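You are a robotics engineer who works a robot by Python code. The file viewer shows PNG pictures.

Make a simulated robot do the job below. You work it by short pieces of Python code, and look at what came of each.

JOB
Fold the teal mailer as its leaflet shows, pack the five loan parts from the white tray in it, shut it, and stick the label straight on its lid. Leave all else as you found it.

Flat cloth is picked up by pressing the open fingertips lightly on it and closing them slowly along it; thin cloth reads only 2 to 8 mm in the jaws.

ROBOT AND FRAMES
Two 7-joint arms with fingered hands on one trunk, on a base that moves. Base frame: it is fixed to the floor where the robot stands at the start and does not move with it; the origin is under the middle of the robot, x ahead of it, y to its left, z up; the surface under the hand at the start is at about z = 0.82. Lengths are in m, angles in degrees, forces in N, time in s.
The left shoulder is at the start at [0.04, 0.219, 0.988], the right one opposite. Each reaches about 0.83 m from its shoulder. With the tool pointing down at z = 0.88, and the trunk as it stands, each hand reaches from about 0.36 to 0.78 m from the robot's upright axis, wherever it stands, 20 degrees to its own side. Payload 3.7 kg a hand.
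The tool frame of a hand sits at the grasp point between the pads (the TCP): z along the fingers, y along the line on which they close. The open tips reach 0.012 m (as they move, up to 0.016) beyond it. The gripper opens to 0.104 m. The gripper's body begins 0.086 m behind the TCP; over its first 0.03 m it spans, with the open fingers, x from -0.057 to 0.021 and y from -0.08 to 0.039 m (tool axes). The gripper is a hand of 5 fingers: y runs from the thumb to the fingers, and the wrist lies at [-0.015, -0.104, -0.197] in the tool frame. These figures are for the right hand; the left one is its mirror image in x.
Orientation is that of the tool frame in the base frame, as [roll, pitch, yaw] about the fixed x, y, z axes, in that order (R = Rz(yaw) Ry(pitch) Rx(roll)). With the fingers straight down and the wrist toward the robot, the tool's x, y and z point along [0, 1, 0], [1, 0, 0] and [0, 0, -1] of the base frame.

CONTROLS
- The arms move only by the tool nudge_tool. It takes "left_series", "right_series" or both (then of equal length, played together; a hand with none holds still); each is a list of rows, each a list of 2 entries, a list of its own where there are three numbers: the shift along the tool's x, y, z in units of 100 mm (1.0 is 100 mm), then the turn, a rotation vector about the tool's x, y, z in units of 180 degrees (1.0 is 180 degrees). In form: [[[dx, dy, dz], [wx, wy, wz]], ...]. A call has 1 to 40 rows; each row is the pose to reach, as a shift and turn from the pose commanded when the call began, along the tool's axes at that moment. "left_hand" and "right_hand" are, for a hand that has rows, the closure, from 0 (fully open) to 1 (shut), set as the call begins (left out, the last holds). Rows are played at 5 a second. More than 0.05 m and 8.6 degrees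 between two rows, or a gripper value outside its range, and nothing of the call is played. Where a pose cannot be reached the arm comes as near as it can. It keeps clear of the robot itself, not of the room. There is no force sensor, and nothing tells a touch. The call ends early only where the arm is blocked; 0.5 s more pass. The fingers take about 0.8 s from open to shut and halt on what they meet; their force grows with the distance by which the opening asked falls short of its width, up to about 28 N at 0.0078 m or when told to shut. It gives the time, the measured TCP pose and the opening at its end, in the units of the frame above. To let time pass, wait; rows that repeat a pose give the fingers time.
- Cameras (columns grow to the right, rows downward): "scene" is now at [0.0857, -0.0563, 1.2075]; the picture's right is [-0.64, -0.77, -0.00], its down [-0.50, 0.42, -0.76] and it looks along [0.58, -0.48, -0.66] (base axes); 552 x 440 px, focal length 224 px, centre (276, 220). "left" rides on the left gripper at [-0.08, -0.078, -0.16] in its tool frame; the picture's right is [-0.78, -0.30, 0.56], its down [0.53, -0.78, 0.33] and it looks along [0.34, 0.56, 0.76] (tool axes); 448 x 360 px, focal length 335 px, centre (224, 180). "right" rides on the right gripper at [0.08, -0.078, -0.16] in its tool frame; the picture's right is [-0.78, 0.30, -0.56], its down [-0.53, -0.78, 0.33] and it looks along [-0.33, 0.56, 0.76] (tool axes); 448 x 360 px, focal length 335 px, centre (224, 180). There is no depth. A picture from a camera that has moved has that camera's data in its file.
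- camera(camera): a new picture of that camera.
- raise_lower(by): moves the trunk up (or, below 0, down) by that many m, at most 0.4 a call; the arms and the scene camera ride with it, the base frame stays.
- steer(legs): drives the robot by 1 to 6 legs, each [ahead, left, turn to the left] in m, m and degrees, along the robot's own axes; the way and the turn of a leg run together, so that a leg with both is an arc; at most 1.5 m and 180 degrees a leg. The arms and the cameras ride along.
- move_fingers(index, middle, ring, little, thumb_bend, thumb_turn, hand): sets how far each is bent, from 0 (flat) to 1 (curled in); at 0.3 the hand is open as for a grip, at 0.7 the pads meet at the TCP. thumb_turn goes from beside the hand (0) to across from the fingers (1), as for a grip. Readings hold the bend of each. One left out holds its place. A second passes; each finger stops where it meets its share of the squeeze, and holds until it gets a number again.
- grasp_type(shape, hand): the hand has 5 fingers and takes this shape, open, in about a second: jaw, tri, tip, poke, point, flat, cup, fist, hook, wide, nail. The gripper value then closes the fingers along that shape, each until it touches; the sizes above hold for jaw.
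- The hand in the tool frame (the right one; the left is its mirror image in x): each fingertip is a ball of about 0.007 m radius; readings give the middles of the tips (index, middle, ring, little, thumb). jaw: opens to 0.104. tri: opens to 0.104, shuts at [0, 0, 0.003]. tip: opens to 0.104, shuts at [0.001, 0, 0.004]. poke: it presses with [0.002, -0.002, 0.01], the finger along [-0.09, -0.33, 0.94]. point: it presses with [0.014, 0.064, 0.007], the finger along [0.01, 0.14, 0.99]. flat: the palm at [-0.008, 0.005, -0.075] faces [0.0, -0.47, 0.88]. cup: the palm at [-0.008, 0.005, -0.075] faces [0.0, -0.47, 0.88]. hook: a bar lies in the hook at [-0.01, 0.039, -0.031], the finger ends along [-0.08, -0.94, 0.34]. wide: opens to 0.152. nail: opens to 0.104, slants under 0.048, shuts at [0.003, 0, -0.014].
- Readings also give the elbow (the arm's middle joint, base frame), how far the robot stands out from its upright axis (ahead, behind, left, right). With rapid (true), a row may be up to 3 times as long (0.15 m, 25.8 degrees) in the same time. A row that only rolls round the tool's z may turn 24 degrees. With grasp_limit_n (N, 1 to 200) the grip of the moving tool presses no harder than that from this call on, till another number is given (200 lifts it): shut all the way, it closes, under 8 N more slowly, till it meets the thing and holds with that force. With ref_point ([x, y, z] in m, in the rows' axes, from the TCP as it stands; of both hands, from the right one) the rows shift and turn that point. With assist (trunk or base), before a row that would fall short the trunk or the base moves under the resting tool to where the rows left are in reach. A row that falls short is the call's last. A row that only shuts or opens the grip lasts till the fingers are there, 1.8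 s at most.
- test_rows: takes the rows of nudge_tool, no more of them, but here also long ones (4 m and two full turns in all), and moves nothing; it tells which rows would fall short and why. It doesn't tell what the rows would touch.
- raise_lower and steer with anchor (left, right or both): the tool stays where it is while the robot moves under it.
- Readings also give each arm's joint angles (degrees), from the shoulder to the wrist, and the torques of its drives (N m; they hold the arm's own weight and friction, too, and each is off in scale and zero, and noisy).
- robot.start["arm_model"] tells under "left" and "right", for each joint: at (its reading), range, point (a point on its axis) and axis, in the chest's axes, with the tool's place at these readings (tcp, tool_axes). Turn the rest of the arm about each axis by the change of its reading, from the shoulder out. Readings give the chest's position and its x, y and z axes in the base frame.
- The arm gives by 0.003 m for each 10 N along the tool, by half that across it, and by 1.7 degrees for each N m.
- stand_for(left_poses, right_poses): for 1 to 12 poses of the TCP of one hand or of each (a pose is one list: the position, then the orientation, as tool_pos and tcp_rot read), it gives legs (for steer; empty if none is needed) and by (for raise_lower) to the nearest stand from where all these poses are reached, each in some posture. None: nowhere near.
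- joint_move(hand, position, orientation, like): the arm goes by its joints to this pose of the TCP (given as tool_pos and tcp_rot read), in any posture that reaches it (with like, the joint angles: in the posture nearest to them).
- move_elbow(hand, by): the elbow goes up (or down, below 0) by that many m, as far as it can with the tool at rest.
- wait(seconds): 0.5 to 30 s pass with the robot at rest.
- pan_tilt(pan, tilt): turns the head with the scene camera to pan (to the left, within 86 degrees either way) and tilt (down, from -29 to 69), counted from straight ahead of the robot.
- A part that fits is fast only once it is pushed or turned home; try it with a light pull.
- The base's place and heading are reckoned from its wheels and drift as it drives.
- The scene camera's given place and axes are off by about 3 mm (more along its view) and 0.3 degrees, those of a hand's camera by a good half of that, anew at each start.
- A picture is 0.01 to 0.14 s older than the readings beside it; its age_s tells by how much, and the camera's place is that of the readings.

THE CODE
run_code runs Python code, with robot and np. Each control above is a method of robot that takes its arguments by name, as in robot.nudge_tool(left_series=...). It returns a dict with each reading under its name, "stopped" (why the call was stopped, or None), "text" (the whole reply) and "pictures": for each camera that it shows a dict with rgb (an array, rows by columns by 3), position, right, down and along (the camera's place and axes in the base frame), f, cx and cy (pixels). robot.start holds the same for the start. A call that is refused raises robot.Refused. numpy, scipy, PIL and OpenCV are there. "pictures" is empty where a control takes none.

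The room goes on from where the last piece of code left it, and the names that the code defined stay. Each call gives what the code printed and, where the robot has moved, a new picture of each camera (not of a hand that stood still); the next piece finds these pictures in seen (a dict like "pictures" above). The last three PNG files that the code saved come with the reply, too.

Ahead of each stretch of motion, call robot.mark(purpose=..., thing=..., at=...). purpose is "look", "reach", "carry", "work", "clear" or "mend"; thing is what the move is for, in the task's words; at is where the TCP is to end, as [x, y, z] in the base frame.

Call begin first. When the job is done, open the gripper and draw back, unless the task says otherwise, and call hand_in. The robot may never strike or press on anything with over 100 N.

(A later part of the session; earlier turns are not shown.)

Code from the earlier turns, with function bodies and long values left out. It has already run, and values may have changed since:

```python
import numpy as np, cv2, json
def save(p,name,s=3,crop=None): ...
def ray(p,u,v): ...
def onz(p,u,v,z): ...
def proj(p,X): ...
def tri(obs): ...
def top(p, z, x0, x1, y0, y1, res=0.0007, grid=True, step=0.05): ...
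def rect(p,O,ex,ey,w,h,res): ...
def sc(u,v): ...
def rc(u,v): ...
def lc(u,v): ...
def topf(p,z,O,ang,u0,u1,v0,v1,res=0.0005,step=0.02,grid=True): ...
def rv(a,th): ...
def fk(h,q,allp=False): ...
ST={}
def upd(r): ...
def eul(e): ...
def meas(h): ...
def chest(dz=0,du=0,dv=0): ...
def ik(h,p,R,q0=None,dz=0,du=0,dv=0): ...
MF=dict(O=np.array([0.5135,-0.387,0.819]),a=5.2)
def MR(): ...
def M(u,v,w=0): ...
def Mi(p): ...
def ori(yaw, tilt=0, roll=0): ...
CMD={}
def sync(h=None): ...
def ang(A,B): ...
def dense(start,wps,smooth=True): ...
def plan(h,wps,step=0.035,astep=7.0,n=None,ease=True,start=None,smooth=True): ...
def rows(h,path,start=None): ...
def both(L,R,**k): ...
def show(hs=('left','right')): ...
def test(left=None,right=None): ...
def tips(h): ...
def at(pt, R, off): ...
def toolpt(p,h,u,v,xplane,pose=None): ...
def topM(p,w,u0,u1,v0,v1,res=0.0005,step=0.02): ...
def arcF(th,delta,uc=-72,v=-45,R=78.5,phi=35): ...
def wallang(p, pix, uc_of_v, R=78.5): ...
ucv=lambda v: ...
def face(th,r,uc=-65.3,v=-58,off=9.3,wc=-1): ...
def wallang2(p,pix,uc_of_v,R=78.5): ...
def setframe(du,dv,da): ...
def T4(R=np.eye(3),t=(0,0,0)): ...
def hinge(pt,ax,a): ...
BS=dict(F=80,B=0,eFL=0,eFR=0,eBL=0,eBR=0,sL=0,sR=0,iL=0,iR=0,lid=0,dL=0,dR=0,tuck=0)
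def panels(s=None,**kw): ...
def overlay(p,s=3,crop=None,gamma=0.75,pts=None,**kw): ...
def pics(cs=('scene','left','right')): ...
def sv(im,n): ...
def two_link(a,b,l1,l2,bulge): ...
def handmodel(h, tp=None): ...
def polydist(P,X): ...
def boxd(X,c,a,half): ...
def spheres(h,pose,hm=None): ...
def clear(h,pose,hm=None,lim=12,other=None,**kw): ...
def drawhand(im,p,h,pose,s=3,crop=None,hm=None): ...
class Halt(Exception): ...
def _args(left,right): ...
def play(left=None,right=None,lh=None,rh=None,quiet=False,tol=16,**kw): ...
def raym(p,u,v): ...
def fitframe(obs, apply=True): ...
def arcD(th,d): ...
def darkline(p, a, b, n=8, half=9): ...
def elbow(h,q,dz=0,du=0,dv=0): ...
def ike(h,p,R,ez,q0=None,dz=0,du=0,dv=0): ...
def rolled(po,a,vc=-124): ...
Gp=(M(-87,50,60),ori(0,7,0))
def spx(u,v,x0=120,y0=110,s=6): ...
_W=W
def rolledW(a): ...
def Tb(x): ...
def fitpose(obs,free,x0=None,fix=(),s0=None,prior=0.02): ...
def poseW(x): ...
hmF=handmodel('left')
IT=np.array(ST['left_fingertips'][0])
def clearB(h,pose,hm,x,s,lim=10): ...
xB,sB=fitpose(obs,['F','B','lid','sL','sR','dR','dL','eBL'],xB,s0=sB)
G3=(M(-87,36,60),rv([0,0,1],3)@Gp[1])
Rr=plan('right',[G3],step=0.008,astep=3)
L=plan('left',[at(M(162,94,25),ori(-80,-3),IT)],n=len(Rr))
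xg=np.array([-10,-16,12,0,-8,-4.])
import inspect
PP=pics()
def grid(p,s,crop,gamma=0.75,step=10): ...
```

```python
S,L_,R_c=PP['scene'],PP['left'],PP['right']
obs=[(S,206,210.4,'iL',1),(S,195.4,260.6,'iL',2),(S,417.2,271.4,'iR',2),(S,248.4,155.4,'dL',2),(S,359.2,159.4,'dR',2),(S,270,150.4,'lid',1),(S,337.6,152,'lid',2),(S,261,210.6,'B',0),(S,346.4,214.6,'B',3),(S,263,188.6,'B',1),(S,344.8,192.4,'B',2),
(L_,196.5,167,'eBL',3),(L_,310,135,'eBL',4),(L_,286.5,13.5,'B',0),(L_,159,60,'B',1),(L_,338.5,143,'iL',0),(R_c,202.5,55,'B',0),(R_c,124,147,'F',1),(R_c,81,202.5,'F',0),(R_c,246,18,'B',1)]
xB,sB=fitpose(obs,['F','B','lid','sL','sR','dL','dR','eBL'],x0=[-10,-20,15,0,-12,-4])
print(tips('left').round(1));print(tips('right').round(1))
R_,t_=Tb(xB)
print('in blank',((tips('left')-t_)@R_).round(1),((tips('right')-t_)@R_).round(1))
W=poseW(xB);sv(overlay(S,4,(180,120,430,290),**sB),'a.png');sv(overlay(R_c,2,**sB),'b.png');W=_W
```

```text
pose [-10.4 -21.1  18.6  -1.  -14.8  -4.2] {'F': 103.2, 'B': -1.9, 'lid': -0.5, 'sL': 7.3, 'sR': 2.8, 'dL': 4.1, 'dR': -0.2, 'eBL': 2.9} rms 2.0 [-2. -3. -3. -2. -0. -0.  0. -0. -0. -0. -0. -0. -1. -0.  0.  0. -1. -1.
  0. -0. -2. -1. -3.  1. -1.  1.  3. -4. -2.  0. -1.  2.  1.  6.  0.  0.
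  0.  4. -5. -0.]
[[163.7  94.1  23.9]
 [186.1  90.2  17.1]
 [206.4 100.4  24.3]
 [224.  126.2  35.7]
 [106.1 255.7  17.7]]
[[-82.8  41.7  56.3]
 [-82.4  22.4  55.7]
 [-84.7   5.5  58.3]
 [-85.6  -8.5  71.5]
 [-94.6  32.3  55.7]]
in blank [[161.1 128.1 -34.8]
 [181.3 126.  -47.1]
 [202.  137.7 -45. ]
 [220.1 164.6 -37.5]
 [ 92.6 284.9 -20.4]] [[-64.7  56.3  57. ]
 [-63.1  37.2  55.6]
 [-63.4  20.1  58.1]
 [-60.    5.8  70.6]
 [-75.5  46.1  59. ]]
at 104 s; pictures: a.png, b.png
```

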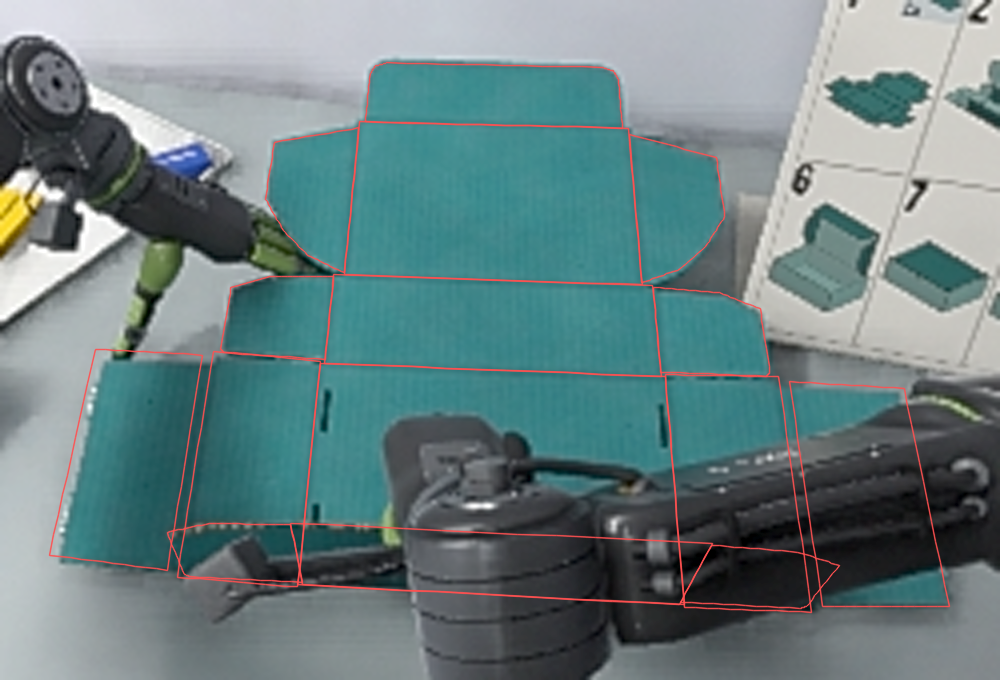

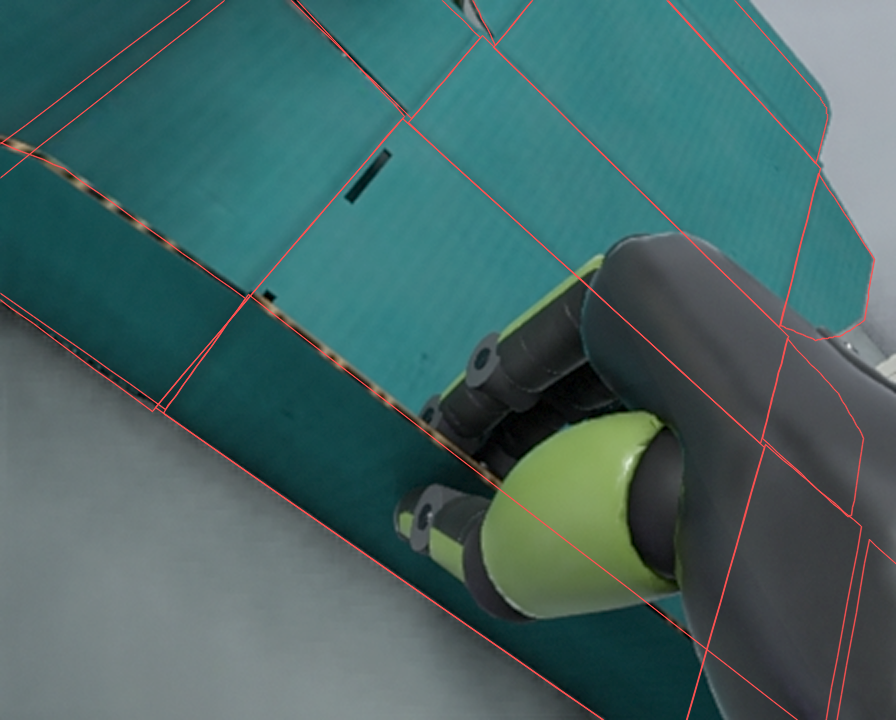

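```python
sync()
print(Mi(CMD['right'][0]),Mi(CMD['left'][0]))
wp=[(M(-92,32,66),ori(3,5)),(M(-88,24,98),ori(10,2)),(M(-55,-12,104),ori(50,0)),(M(-38,-32,78),ori(78,0)),(M(-37,-34,34),ori(81,0))]
pr=plan('right',wp,astep=8.0)
print(len(pr))
q=None
hmW=handmodel('right',[[0.006,0.083,-0.013],[-0.011,0.084,-0.012],[-0.028,0.084,-0.016],[-0.043,0.078,-0.033],[0,-0.083,-0.013]])
s2=dict(sB);s2['F']=84
for p,R in pr:
    q,e1,e2=ik('right',p,R,q);print(Mi(p).round(0),q.round(0),round(e1,1),elbow('right',q).round(2),clearB('right',(p,R),hmW,xB,s2,8))
test(right=pr)
```

```text
[-87.19512349  34.20285654  59.6       ] [156.25568516 192.21571604   4.9       ]
13
[-91.  28.  85.] [  76.   24.  -86.  133.   38. -101.   92.] 0.0 [ 0.38 -0.72  1.06] 
[-87.  22.  99.] [ 78.  28. -83. 133.  43. -95.  84.] 0.0 [ 0.37 -0.74  1.08] 
[-82.  15. 101.] [ 78.  32. -83. 132.  45. -88.  76.] 0.0 [ 0.36 -0.76  1.08] 
[-76.   9. 102.] [ 78.  36. -82. 131.  49. -81.  67.] 0.0 [ 0.36 -0.78  1.08] 
[-69.   2. 103.] [ 79.  39. -81. 130.  53. -74.  56.] 0.0 [ 0.35 -0.79  1.09] 
[-62.  -4. 104.] [ 79.  42. -81. 127.  59. -68.  45.] 0.0 [ 0.34 -0.81  1.09] 
[-56. -10. 104.] [ 79.  44. -80. 124.  66. -64.  32.] 0.0 [ 0.33 -0.81  1.09] 
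[-51. -17. 103.] [ 79.  45. -80. 120.  73. -60.  19.] 0.0 [ 0.33 -0.82  1.09] 
[-46. -23.  98.] [ 78.  45. -79. 117.  80. -59.   5.] 0.0 [ 0.33 -0.82  1.09] 
[-41. -28.  91.] [ 77.  45. -79. 113.  86. -58.  -7.] 0.0 [ 0.33 -0.82  1.08] 
[-38. -31.  81.] [ 75.  45. -78. 109.  92. -59. -19.] 0.0 [ 0.33 -0.82  1.08] 
[-37. -33.  63.] [ 73.  44. -79. 107.  93. -59. -24.] 0.0 [ 0.33 -0.82  1.07] 
[-37. -34.  34.] [ 70.  43. -80. 105.  92. -56. -29.] 0.0 [ 0.33 -0.81  1.06] 
every row is in reach
right fingertips at the last pose, as now bent (base frame): [[0.446, -0.446, 0.85], [0.465, -0.448, 0.849], [0.481, -0.45, 0.853], [0.495, -0.45, 0.866], [0.454, -0.458, 0.851]]
at 104 s; pictures: scene
```

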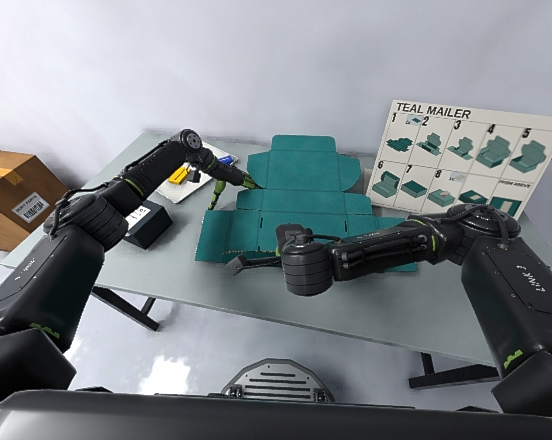

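```python
robot.mark(purpose='reach',thing='floor of the teal mailer, to hold it down',at=M(-37,-34,-5).round(3).tolist())
path=[(M(-89,34,61),ori(3,7)),(M(-92,33,68),ori(3,5))]+pr+[(M(-37,-34,w),ori(81,0)) for w in(18,6,-4,-12)]
play(right=path,rh=0.0)
PP=pics()
print(tips('right').round(1));print(tips('left').round(1))
```

```text
right M [-34.2 -33.7  -3.7] err [2.8 0.3 8.3] aerr 0.9 gap 0.1519 q [68.4, 42.7, -84.8, 102.5, 90.4, -50.0, -31.0] tq [8.13, 0.13, 2.15, 0.71, -0.13, -0.4, -0.21]
[[ -27.1   48.3   11.3]
 [  -8.8   48.4   12.9]
 [   5.4   43.5   14.1]
 [  22.5   36.    36. ]
 [ -47.4 -117.4   11.5]]
[[161.4  95.9  21.4]
 [185.4  92.1  12.9]
 [206.1 100.4  22.1]
 [223.8 126.2  33.6]
 [106.  255.9  16.8]]
at 108 s; pictures: scene, right
```

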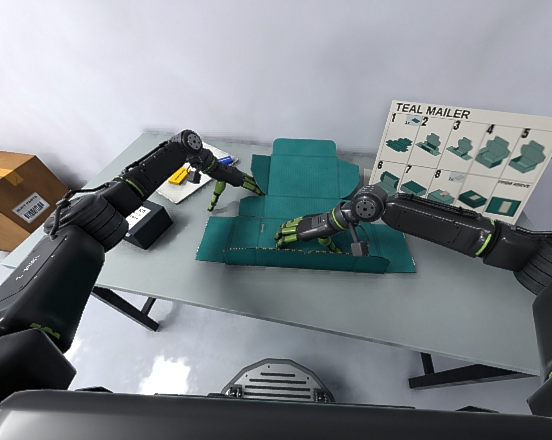

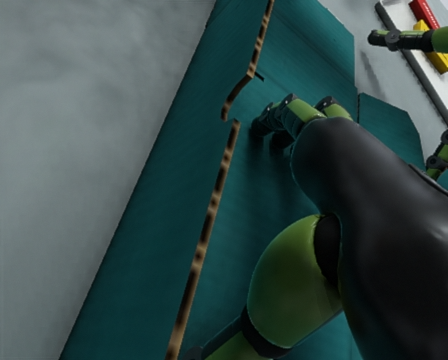

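```python
sv(grid(PP['scene'],5,(180,120,430,290)),'a.png');sv(grid(PP['left'],2,(0,0,448,360),step=20),'b.png');sv(grid(PP['right'],2,(0,0,448,360),gamma=0.55,step=20),'c.png')
```

```text
at 108 s; pictures: a.png, b.png, c.png
```

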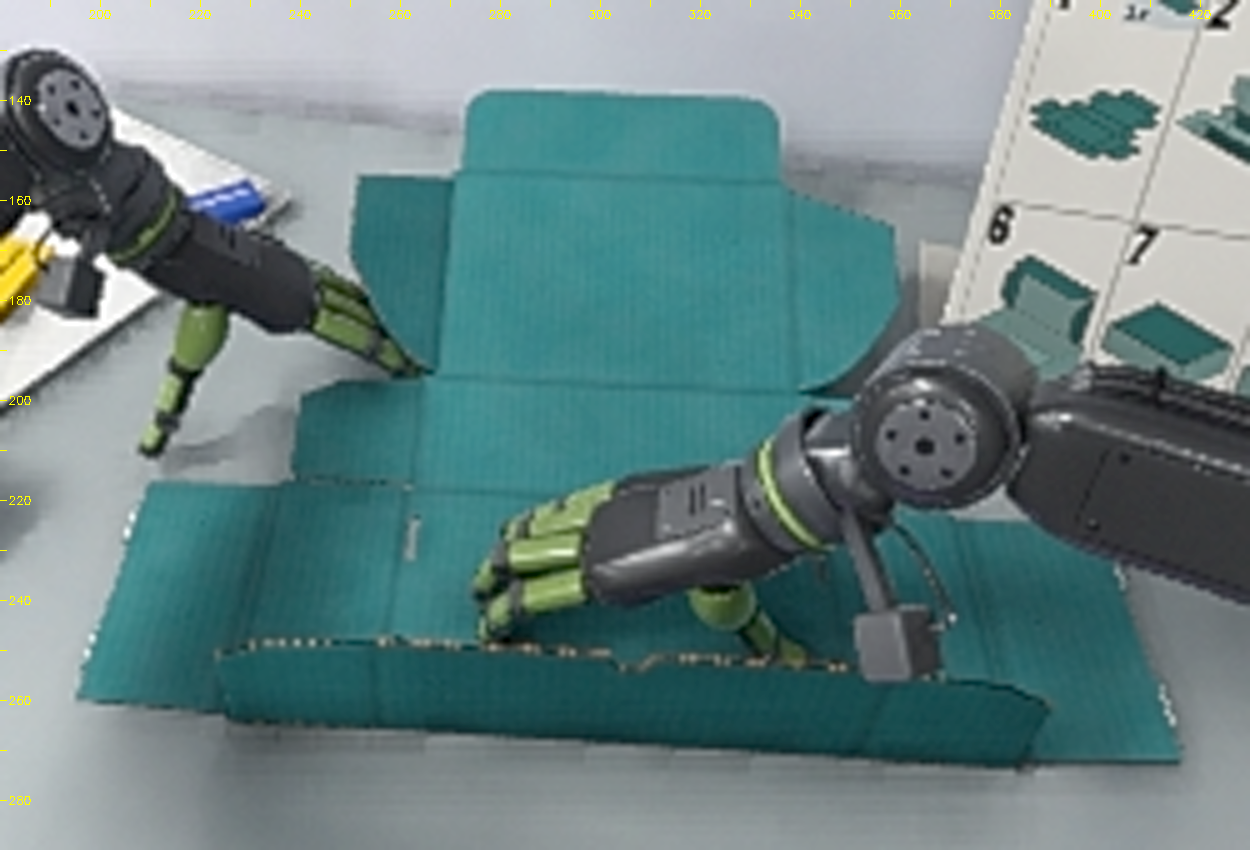

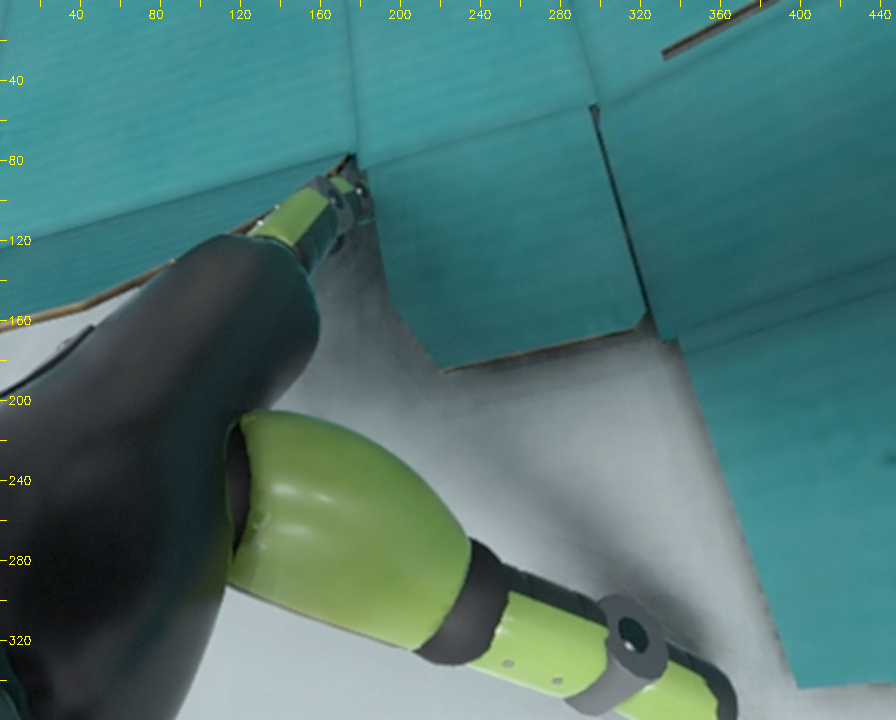

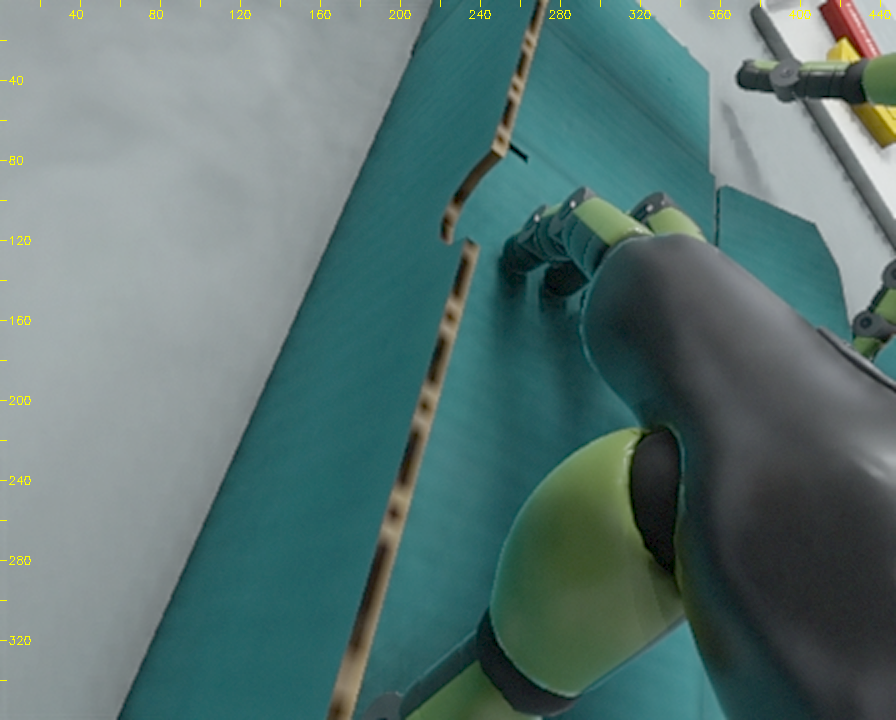

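```python
S,L_,R_c=PP['scene'],PP['left'],PP['right']
obs=[(S,209.8,216.4,'iL',1),(S,195.8,259.8,'iL',2),(S,416.2,272.4,'iR',2),(S,251.6,155.2,'dL',2),(S,358.6,165.4,'dR',2),(S,271,154,'lid',1),(S,336.4,156.6,'lid',2),(S,262.4,217.2,'B',0),(S,264.8,195,'B',1),
(L_,220,185.5,'eBL',3),(L_,318,163.5,'eBL',4),(L_,297,52.5,'B',0),(L_,183,85,'B',1),(L_,339,169.5,'iL',0),(L_,399.5,343.5,'iL',1),(R_c,354.5,36,'iL',1),(R_c,408,112,'eBL',3),(R_c,361,93,'eBL',4),(S,223.2,250.6,'eFL',3),(S,389.6,261.4,'eFR',3)]
xB,sB=fitpose(obs,['F','B','lid','dL','dR','eBL'],x0=[-8,-21,0,0,0,-4],fix=(2,3,4),s0=dict(BS))
setframe(xB[0],xB[1],xB[5]);print(MF)
BS.update({k:float(v) for k,v in sB.items()})
print(tips('left').round(1));print(tips('right').round(1))
sv(overlay(S,4,(180,120,430,290)),'a.png');sv(overlay(L_,2),'b.png')
print(clear('left',meas('left')))
```

```text
pose [ -5.8 -23.1   0.    0.    0.   -4.2] {'F': 88.4, 'B': 17.0, 'lid': 1.7, 'dL': 28.5, 'dR': 0.6, 'eBL': 1.7} rms 1.8 [-1. -0. -1. -0. -2. -1. -1. -0. -1. -1. -1.  0. -0.  0. -0.  0. -0.  0.
 -1. -2. -0. -2.  2. -2. -2.  0.  2.  8. -1. -2. -3.  2. -2.  2. -0.  1.
 -1.  1.  0. -1.]
{'O': array([ 0.48176599, -0.43623323,  0.82      ]), 'a': np.float64(3.683323485218782)}
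[[158.  130.9  21.4]
 [182.2 128.9  12.9]
 [202.3 138.8  22.1]
 [218.  165.7  33.6]
 [ 91.  286.5  16.8]]
[[-26.4  69.6  11.3]
 [ -8.3  71.   12.9]
 [  6.3  67.2  14.1]
 [ 23.9  61.   36. ]
 [-34.6 -97.1  11.5]]
idx-B 3, idx-lid 10, idx-eBL -3, idx-dL 0, mid-dL 1, ring-dL 2, lit-dL 6, mid-table 6, th-table 9
at 108 s; pictures: a.png, b.png
```

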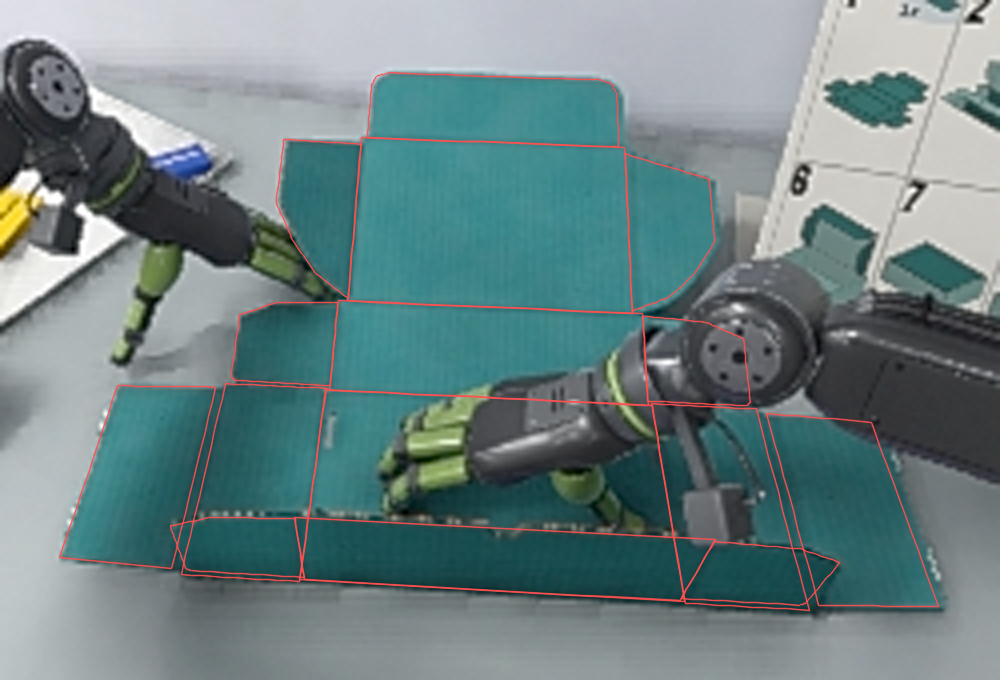

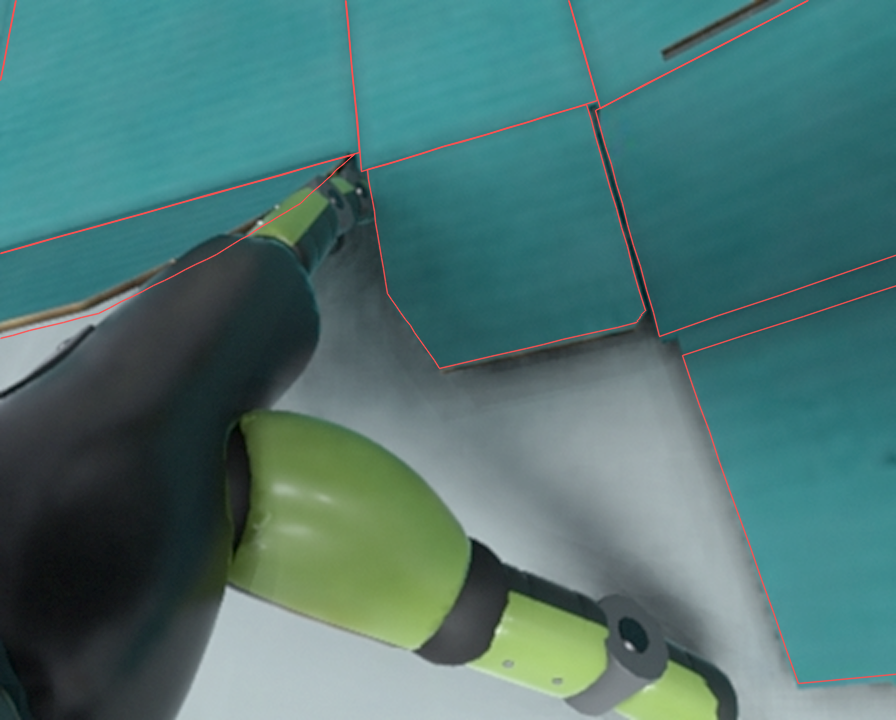

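```python
from scipy.optimize import minimize
nF,cF,rF=hmF;nF=np.array(nF)
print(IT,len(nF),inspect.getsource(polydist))
def oriM(y,t,r): return MR().T@ori(y,t,r)
def dists(z,th,dL=28,lid=2,names=('B','lid','eBL','dL','sL','iL')):
    R=oriM(*z[3:6]);X=z[:3]+(cF-np.array(IT)*1000)@R.T
    P=panels(B=th,lid=lid,dL=dL,eBL=0,dR=0)
    return X,{k:polydist(P[k],X)-1.4-rF for k in names}
def poseL(z): return at(M(*z[:3]),ori(*z[3:6]),IT)
def tipat(th,r,v,d):
    t=np.radians(th);return [81.5+r*np.cos(t)+d*np.sin(t),v,1.4+r*np.sin(t)-d*np.cos(t)]
def solve_d(th,r,v,y,t,ro,dL=28):
    for d in np.arange(45,5,-0.5):
        z=np.r_[tipat(th,r,v,d),y,t,ro];X,D=dists(z,th,dL,names=('B','lid','dL'))
        if min(D['B'].min(),D['lid'].min(),D['dL'].min())<=0: break
    return z,d
q=None
for th,r,v,y,t,ro in [(22,86,122,-76,-3,0),(30,90,110,-76,0,0),(40,92,100,-78,0,0),(50,92,95,-82,0,0),(60,92,92,-88,0,0),(70,88,90,-94,0,0),(80,80,90,-100,0,0),(90,72,88,-104,0,0),(100,70,86,-108,0,0),(110,68,85,-108,0,0),(120,68,85,-108,0,0),(135,68,85,-105,0,0),(150,68,85,-100,0,0)]:
    z,d=solve_d(th,r,v,y,t,ro);po=poseL(z);q,e1,e2=ik('left',*po,q)
    print(th,'d',d,z.round(0),'ik %.1f'%e1,q.round(0),elbow('left',q).round(2),'|',clear('left',po,hmF,lim=7,B=th,lid=2,dL=28,eBL=0))
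```

```text
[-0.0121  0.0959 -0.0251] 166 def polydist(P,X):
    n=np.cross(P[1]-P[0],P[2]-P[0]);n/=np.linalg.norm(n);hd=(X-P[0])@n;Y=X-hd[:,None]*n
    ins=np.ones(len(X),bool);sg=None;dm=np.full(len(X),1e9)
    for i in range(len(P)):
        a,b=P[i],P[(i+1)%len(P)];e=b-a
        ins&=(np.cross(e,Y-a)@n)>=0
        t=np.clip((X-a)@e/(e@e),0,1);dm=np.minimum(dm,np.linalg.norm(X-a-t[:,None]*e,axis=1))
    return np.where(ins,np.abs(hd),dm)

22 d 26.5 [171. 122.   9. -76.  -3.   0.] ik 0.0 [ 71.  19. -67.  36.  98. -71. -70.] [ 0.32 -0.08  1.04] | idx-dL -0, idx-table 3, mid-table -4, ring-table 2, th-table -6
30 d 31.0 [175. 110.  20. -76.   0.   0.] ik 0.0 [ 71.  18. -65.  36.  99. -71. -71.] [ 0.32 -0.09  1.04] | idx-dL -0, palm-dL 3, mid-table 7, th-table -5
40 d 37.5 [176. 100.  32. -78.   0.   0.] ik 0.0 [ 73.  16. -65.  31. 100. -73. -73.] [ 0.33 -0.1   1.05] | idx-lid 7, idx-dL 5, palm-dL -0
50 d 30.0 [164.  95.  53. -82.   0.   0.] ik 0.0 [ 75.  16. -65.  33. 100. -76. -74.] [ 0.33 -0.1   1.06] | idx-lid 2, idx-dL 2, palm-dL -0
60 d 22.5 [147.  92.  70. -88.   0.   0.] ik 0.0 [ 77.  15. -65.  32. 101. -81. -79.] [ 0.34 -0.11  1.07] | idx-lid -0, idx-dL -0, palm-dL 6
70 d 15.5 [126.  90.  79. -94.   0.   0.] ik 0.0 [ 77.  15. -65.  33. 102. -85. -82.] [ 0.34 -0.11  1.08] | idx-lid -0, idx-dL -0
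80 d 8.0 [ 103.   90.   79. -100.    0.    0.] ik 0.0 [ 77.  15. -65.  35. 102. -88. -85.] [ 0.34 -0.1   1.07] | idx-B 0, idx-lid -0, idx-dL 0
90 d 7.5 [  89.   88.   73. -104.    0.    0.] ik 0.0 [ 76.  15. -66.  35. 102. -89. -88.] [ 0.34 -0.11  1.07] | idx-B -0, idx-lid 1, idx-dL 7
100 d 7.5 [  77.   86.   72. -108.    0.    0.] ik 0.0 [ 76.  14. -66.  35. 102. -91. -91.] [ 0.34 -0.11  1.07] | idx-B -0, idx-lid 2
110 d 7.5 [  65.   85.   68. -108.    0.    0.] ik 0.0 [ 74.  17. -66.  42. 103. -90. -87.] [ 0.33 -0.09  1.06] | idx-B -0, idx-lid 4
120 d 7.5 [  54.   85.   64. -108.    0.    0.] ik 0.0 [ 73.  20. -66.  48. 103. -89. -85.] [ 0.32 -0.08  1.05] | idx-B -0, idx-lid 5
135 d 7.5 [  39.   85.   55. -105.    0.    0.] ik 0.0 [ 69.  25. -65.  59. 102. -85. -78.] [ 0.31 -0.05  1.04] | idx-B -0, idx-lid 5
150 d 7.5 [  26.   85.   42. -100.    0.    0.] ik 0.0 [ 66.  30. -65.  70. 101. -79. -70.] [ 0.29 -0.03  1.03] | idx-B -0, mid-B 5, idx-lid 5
at 108 s; pictures: none, as the robot has not moved
```

```python
hmW=handmodel('right')
for th in(92,96,100,104,108): print(th,clear('right',meas('right'),hmW,lim=20,B=th,lid=0,dL=20))
Z=[(166,127,25,-76,-3,0),(172,116,31,-76,-1,0),(170,104,42,-78,0,0),(162,96,56,-82,0,0),(147,92,71,-88,0,0),(126,90,80,-94,0,0),(104,90,81,-100,0,0),(89,88,76,-104,0,0),(78,87,71,-106,0,0)]
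def theta_for(po,hm,dL=30,names=('B','lid','dL'),lo=10):
    n,X,r_=spheres('left',po,hm);Xm=(X-MF['O'])@MR()*1000
    for th in np.arange(160,lo,-1.):
        P=panels(B=th,lid=1,dL=dL)
        if min((polydist(P[k],Xm)-1.4-r_).min() for k in names)<=0: return th
pl=plan('left',[poseL(np.array(z,float)) for z in Z],step=0.014,astep=4)
for po in pl:
    th=theta_for(po,hmF);print(Mi(po[0]+po[1]@IT).round(0),th,clear('left',po,hmF,lim=6,B=th,lid=1,dL=30,eBL=0))
test(left=pl)
```

```text
92 idx-base 2, mid-base 4, ring-base 5, th-base 1, th-sR 20, idx-table 5, mid-table 6, ring-table 8, th-table 4
96 idx-base 2, mid-base 4, ring-base 5, th-base 1, th-sR 20, idx-table 5, mid-table 6, ring-table 8, th-table 4
100 idx-base 2, mid-base 4, ring-base 5, th-base 1, wrist-lid 20, wrist-dR 19, th-sR 20, idx-table 5, mid-table 6, ring-table 8, th-table 4
104 idx-base 2, mid-base 4, ring-base 5, th-base 1, wrist-lid 5, wrist-tuck 12, wrist-dR 5, th-sR 20, idx-table 5, mid-table 6, ring-table 8, th-table 4
108 idx-base 2, mid-base 4, ring-base 5, th-base 1, palm-lid 15, wrist-lid -10, wrist-tuck -2, wrist-dR -10, th-sR 20, idx-table 5, mid-table 6, ring-table 8, th-table 4
[167. 127.  25.] 29.0 idx-dL -1
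[172. 117.  30.] 33.0 idx-dL -1, palm-dL 6
[171. 108.  37.] 39.0 idx-lid 5, idx-dL 1, palm-dL -1
[167. 100.  48.] 46.0 idx-lid 2, idx-dL 1, palm-dL -1
[160.  95.  59.] 52.0 idx-lid -1, idx-dL -1, palm-dL 1
[151.  93.  68.] 58.0 idx-lid -1, idx-dL -1, palm-dL 5
[139.  91.  76.] 64.0 idx-lid -1, idx-dL -1
[126.  90.  80.] 70.0 idx-lid -2, idx-dL -2
[113.  90.  81.] 76.0 idx-B 5, idx-lid -0, idx-dL -0
[101.  90.  81.] 81.0 idx-B -1, idx-lid -1, idx-dL -1
[89. 88. 76.] 90.0 idx-B -0, idx-lid 1
[78. 87. 71.] 99.0 idx-B -0, idx-lid 2
every row is in reach
left fingertips at the last pose, as now bent (base frame): [[0.554, -0.343, 0.89], [0.574, -0.355, 0.882], [0.598, -0.355, 0.89], [0.624, -0.337, 0.901], [0.566, -0.174, 0.875]]
at 109 s; pictures: scene
```

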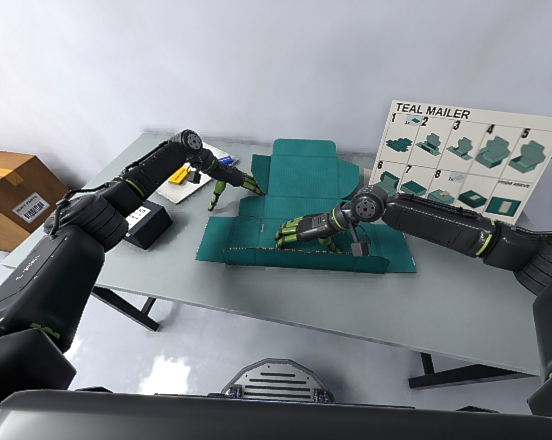

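```python
robot.mark(purpose='work',thing='back wall of the teal mailer (fold up)',at=pl[-1][0].round(3).tolist())
play(left=pl)
PP=pics()
print(tips('left').round(1))
sv(overlay(PP['scene'],4,(180,60,430,290),B=98,lid=0,dL=10,eBL=0),'a.png');sv(overlay(PP['left'],2,B=98,lid=0,dL=10,eBL=0),'b.png')
```

```text
left M [118.  178.9  47.8] err [1.9 3.1 1.9] aerr 0.6 gap 0.1518 q [75.4, 15.5, -65.2, 36.5, 102.3, -89.8, -89.2] tq [16.11, -3.3, 5.44, 5.81, 2.15, -0.57, -0.18]
[[ 85.7  93.8  67. ]
 [101.2  75.5  67.8]
 [123.1  75.8  73.6]
 [150.4  92.   83.5]
 [101.  258.7  56. ]]
at 112 s; pictures: scene, left, a.png, b.png
```

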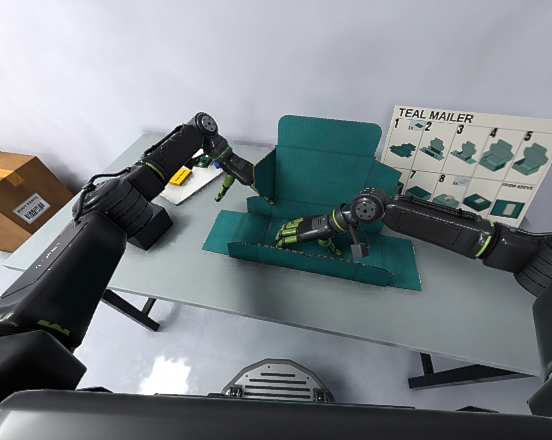

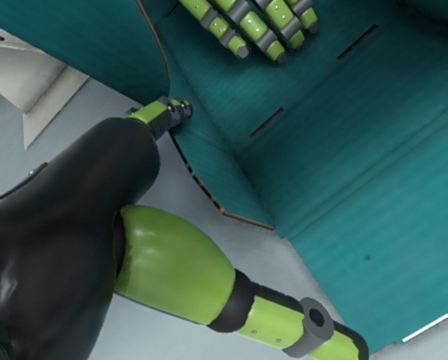

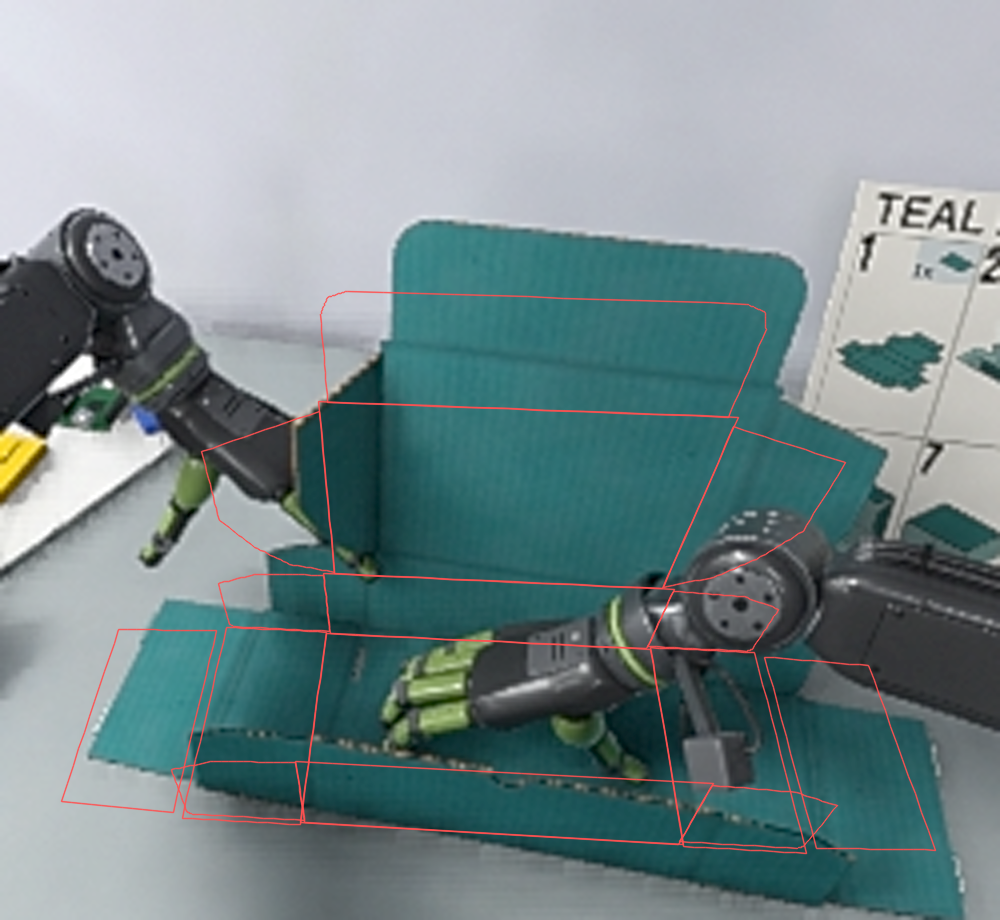

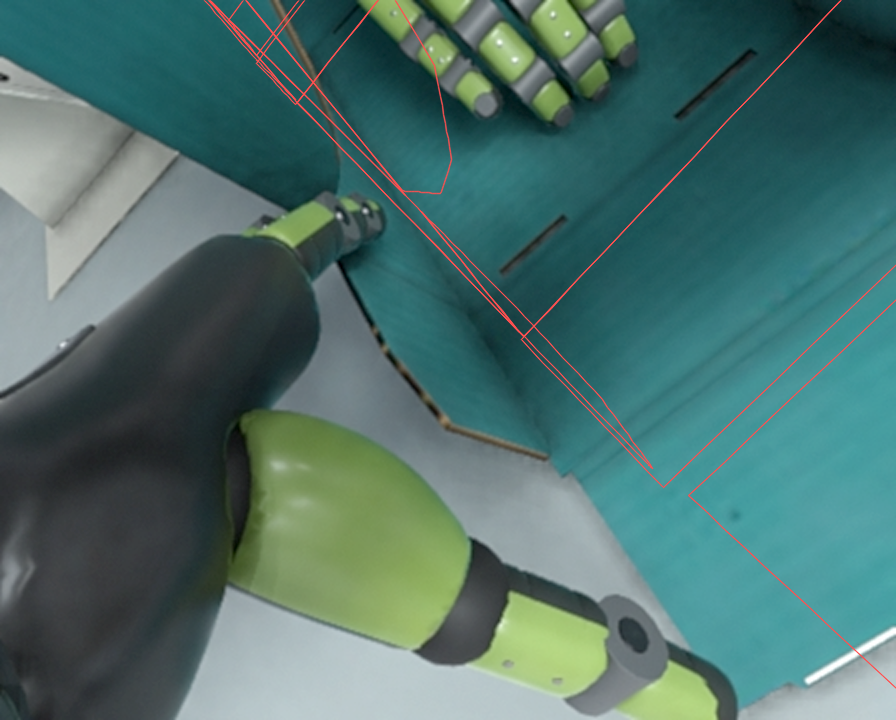

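```python
sv(grid(PP['scene'],5,(190,105,430,300),gamma=0.6),'a.png');sv(grid(PP['left'],3,(0,0,448,360),gamma=0.55,step=20),'b.png');sv(grid(PP['right'],2,(0,0,448,360),gamma=0.55,step=20),'c.png')
print(tips('right').round(1),ST['left_bend'],ST['left_fingertips'])
```

```text
[[-26.8  68.7  10.5]
 [-11.3  67.1   8.7]
 [  5.9  66.2  13.2]
 [ 23.6  59.8  35.1]
 [-34.3 -97.2   8.3]] [0.05, 0.01, 0.0, 0.0, 0.22, 0.77] [[-0.0082, 0.0908, -0.0186], [0.0116, 0.1043, -0.0193], [0.0326, 0.0981, -0.0251], [0.0546, 0.0753, -0.0352], [-0.0378, -0.0722, -0.0087]]
at 112 s; pictures: a.png, b.png, c.png
```

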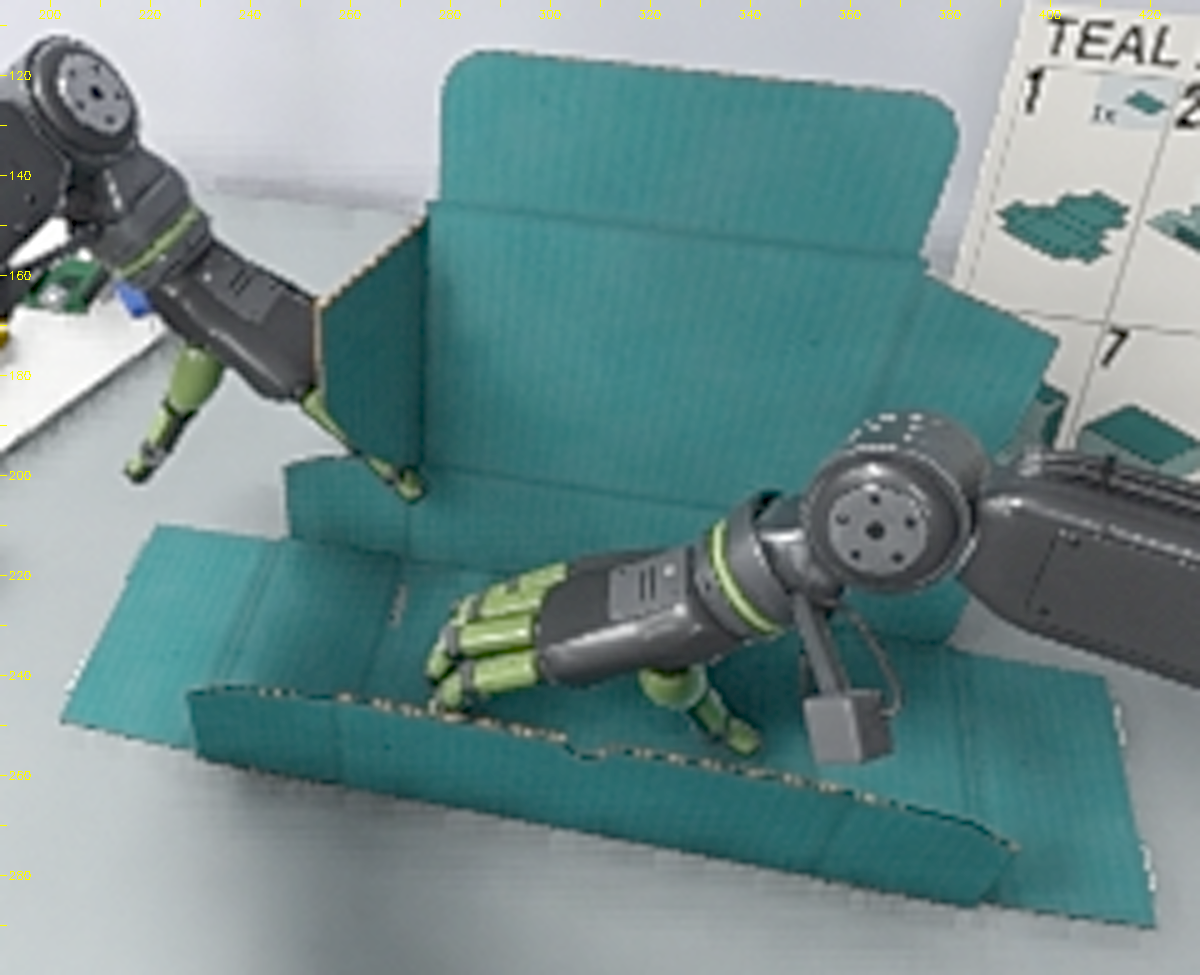

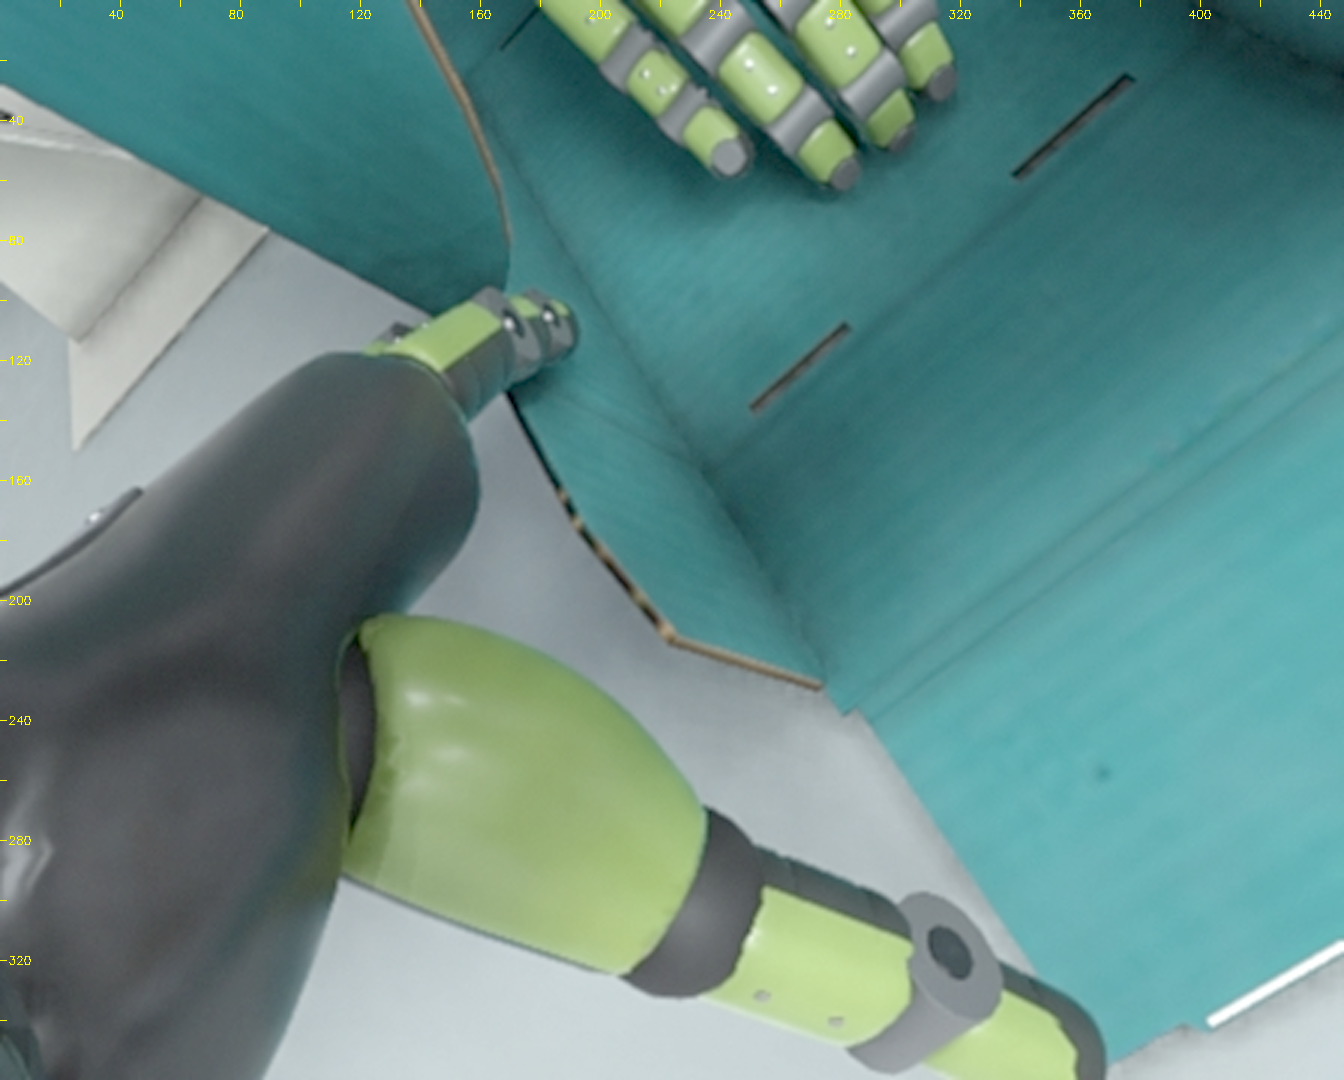

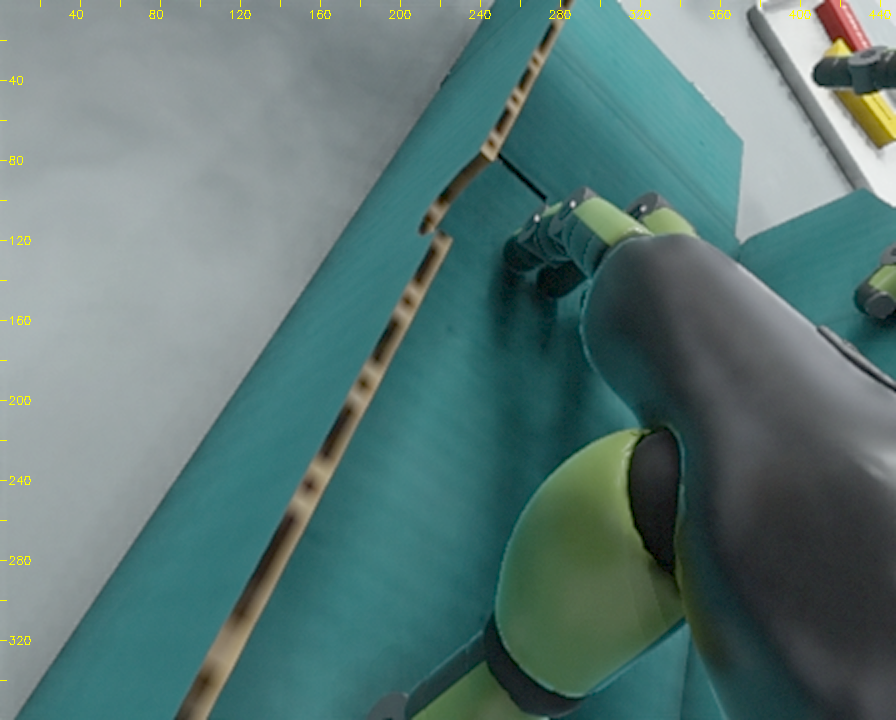

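```python
S,L_,R_c=PP['scene'],PP['left'],PP['right']
obs=[(S,221.2,210,'iL',1),(S,202.4,249.2,'iL',2),(S,421,290.4,'iR',2),(S,411,240,'iR',1),(S,253.6,166,'dL',2),(S,401.6,173,'dR',2),(S,275.6,145.2,'lid',1),(S,374.4,157,'lid',2),(S,271.6,217,'B',0),(S,247,198.4,'eBL',3),
(L_,222.5,212,'eBL',3),(L_,274,229,'eBL',4),(L_,236,157,'B',0),(L_,368,356,'iL',1),(L_,170,131,'B',1),(R_c,371.5,71,'iL',1),(R_c,430,94,'eBL',3),(S,227.6,243.6,'eFL',3),(S,393.6,274.4,'eFR',3)]
s0=dict(BS);s0.update(B=75,dL=60)
xB,sB=fitpose(obs,['F','B','lid','dL','dR','eBL'],x0=[0,-21,0,0,0,-10],fix=(2,3,4),s0=s0)
cmdL=CMD['left'];cmdR=CMD['right']
setframe(xB[0],xB[1],xB[5]);print(MF)
BS.update({k:float(v) for k,v in sB.items()})
print(tips('left').round(1));print(tips('right').round(1))
sv(overlay(S,4,(180,100,430,300)),'a.png');sv(overlay(L_,2),'b.png')
print(clear('left',meas('left')))
```

```text
pose [ -7.2 -12.    0.    0.    0.   -8.5] {'F': 91.1, 'B': 82.8, 'lid': 3.0, 'dL': 57.6, 'dR': 4.7, 'eBL': 1.2} rms 2.8 [ -1.  -0.  -2.  -0.  -2.   0.  -2.   0.  -0.   1.  -0.   0.  -1.  -1.
  -1.  -1.  -1.  -1.  -1.  -1.   1.   2.   2.  -0.  -2.  -0.   2.   2.
 -11. -11.  -1.  -0.   3.   0.  -2.  -0.  -2.  -0.]
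{'O': array([ 0.47539535, -0.44862228,  0.82      ]), 'a': np.float64(-4.797098659156214)}
[[ 76.3 118.3  67. ]
 [ 94.2 102.4  67.8]
 [115.8 106.   73.6]
 [140.5 126.   83.5]
 [ 67.  283.6  56. ]]
[[-31.4  76.8  10.5]
 [-15.8  77.6   8.7]
 [  1.4  79.2  13.2]
 [ 19.8  75.5  35.1]
 [-14.3 -88.3   8.3]]
idx-B 5, mid-B -4, idx-lid 9, mid-lid -3, idx-eBL 5, mid-eBL -2, idx-dL -1, mid-dL -3
at 112 s; pictures: a.png, b.png
```

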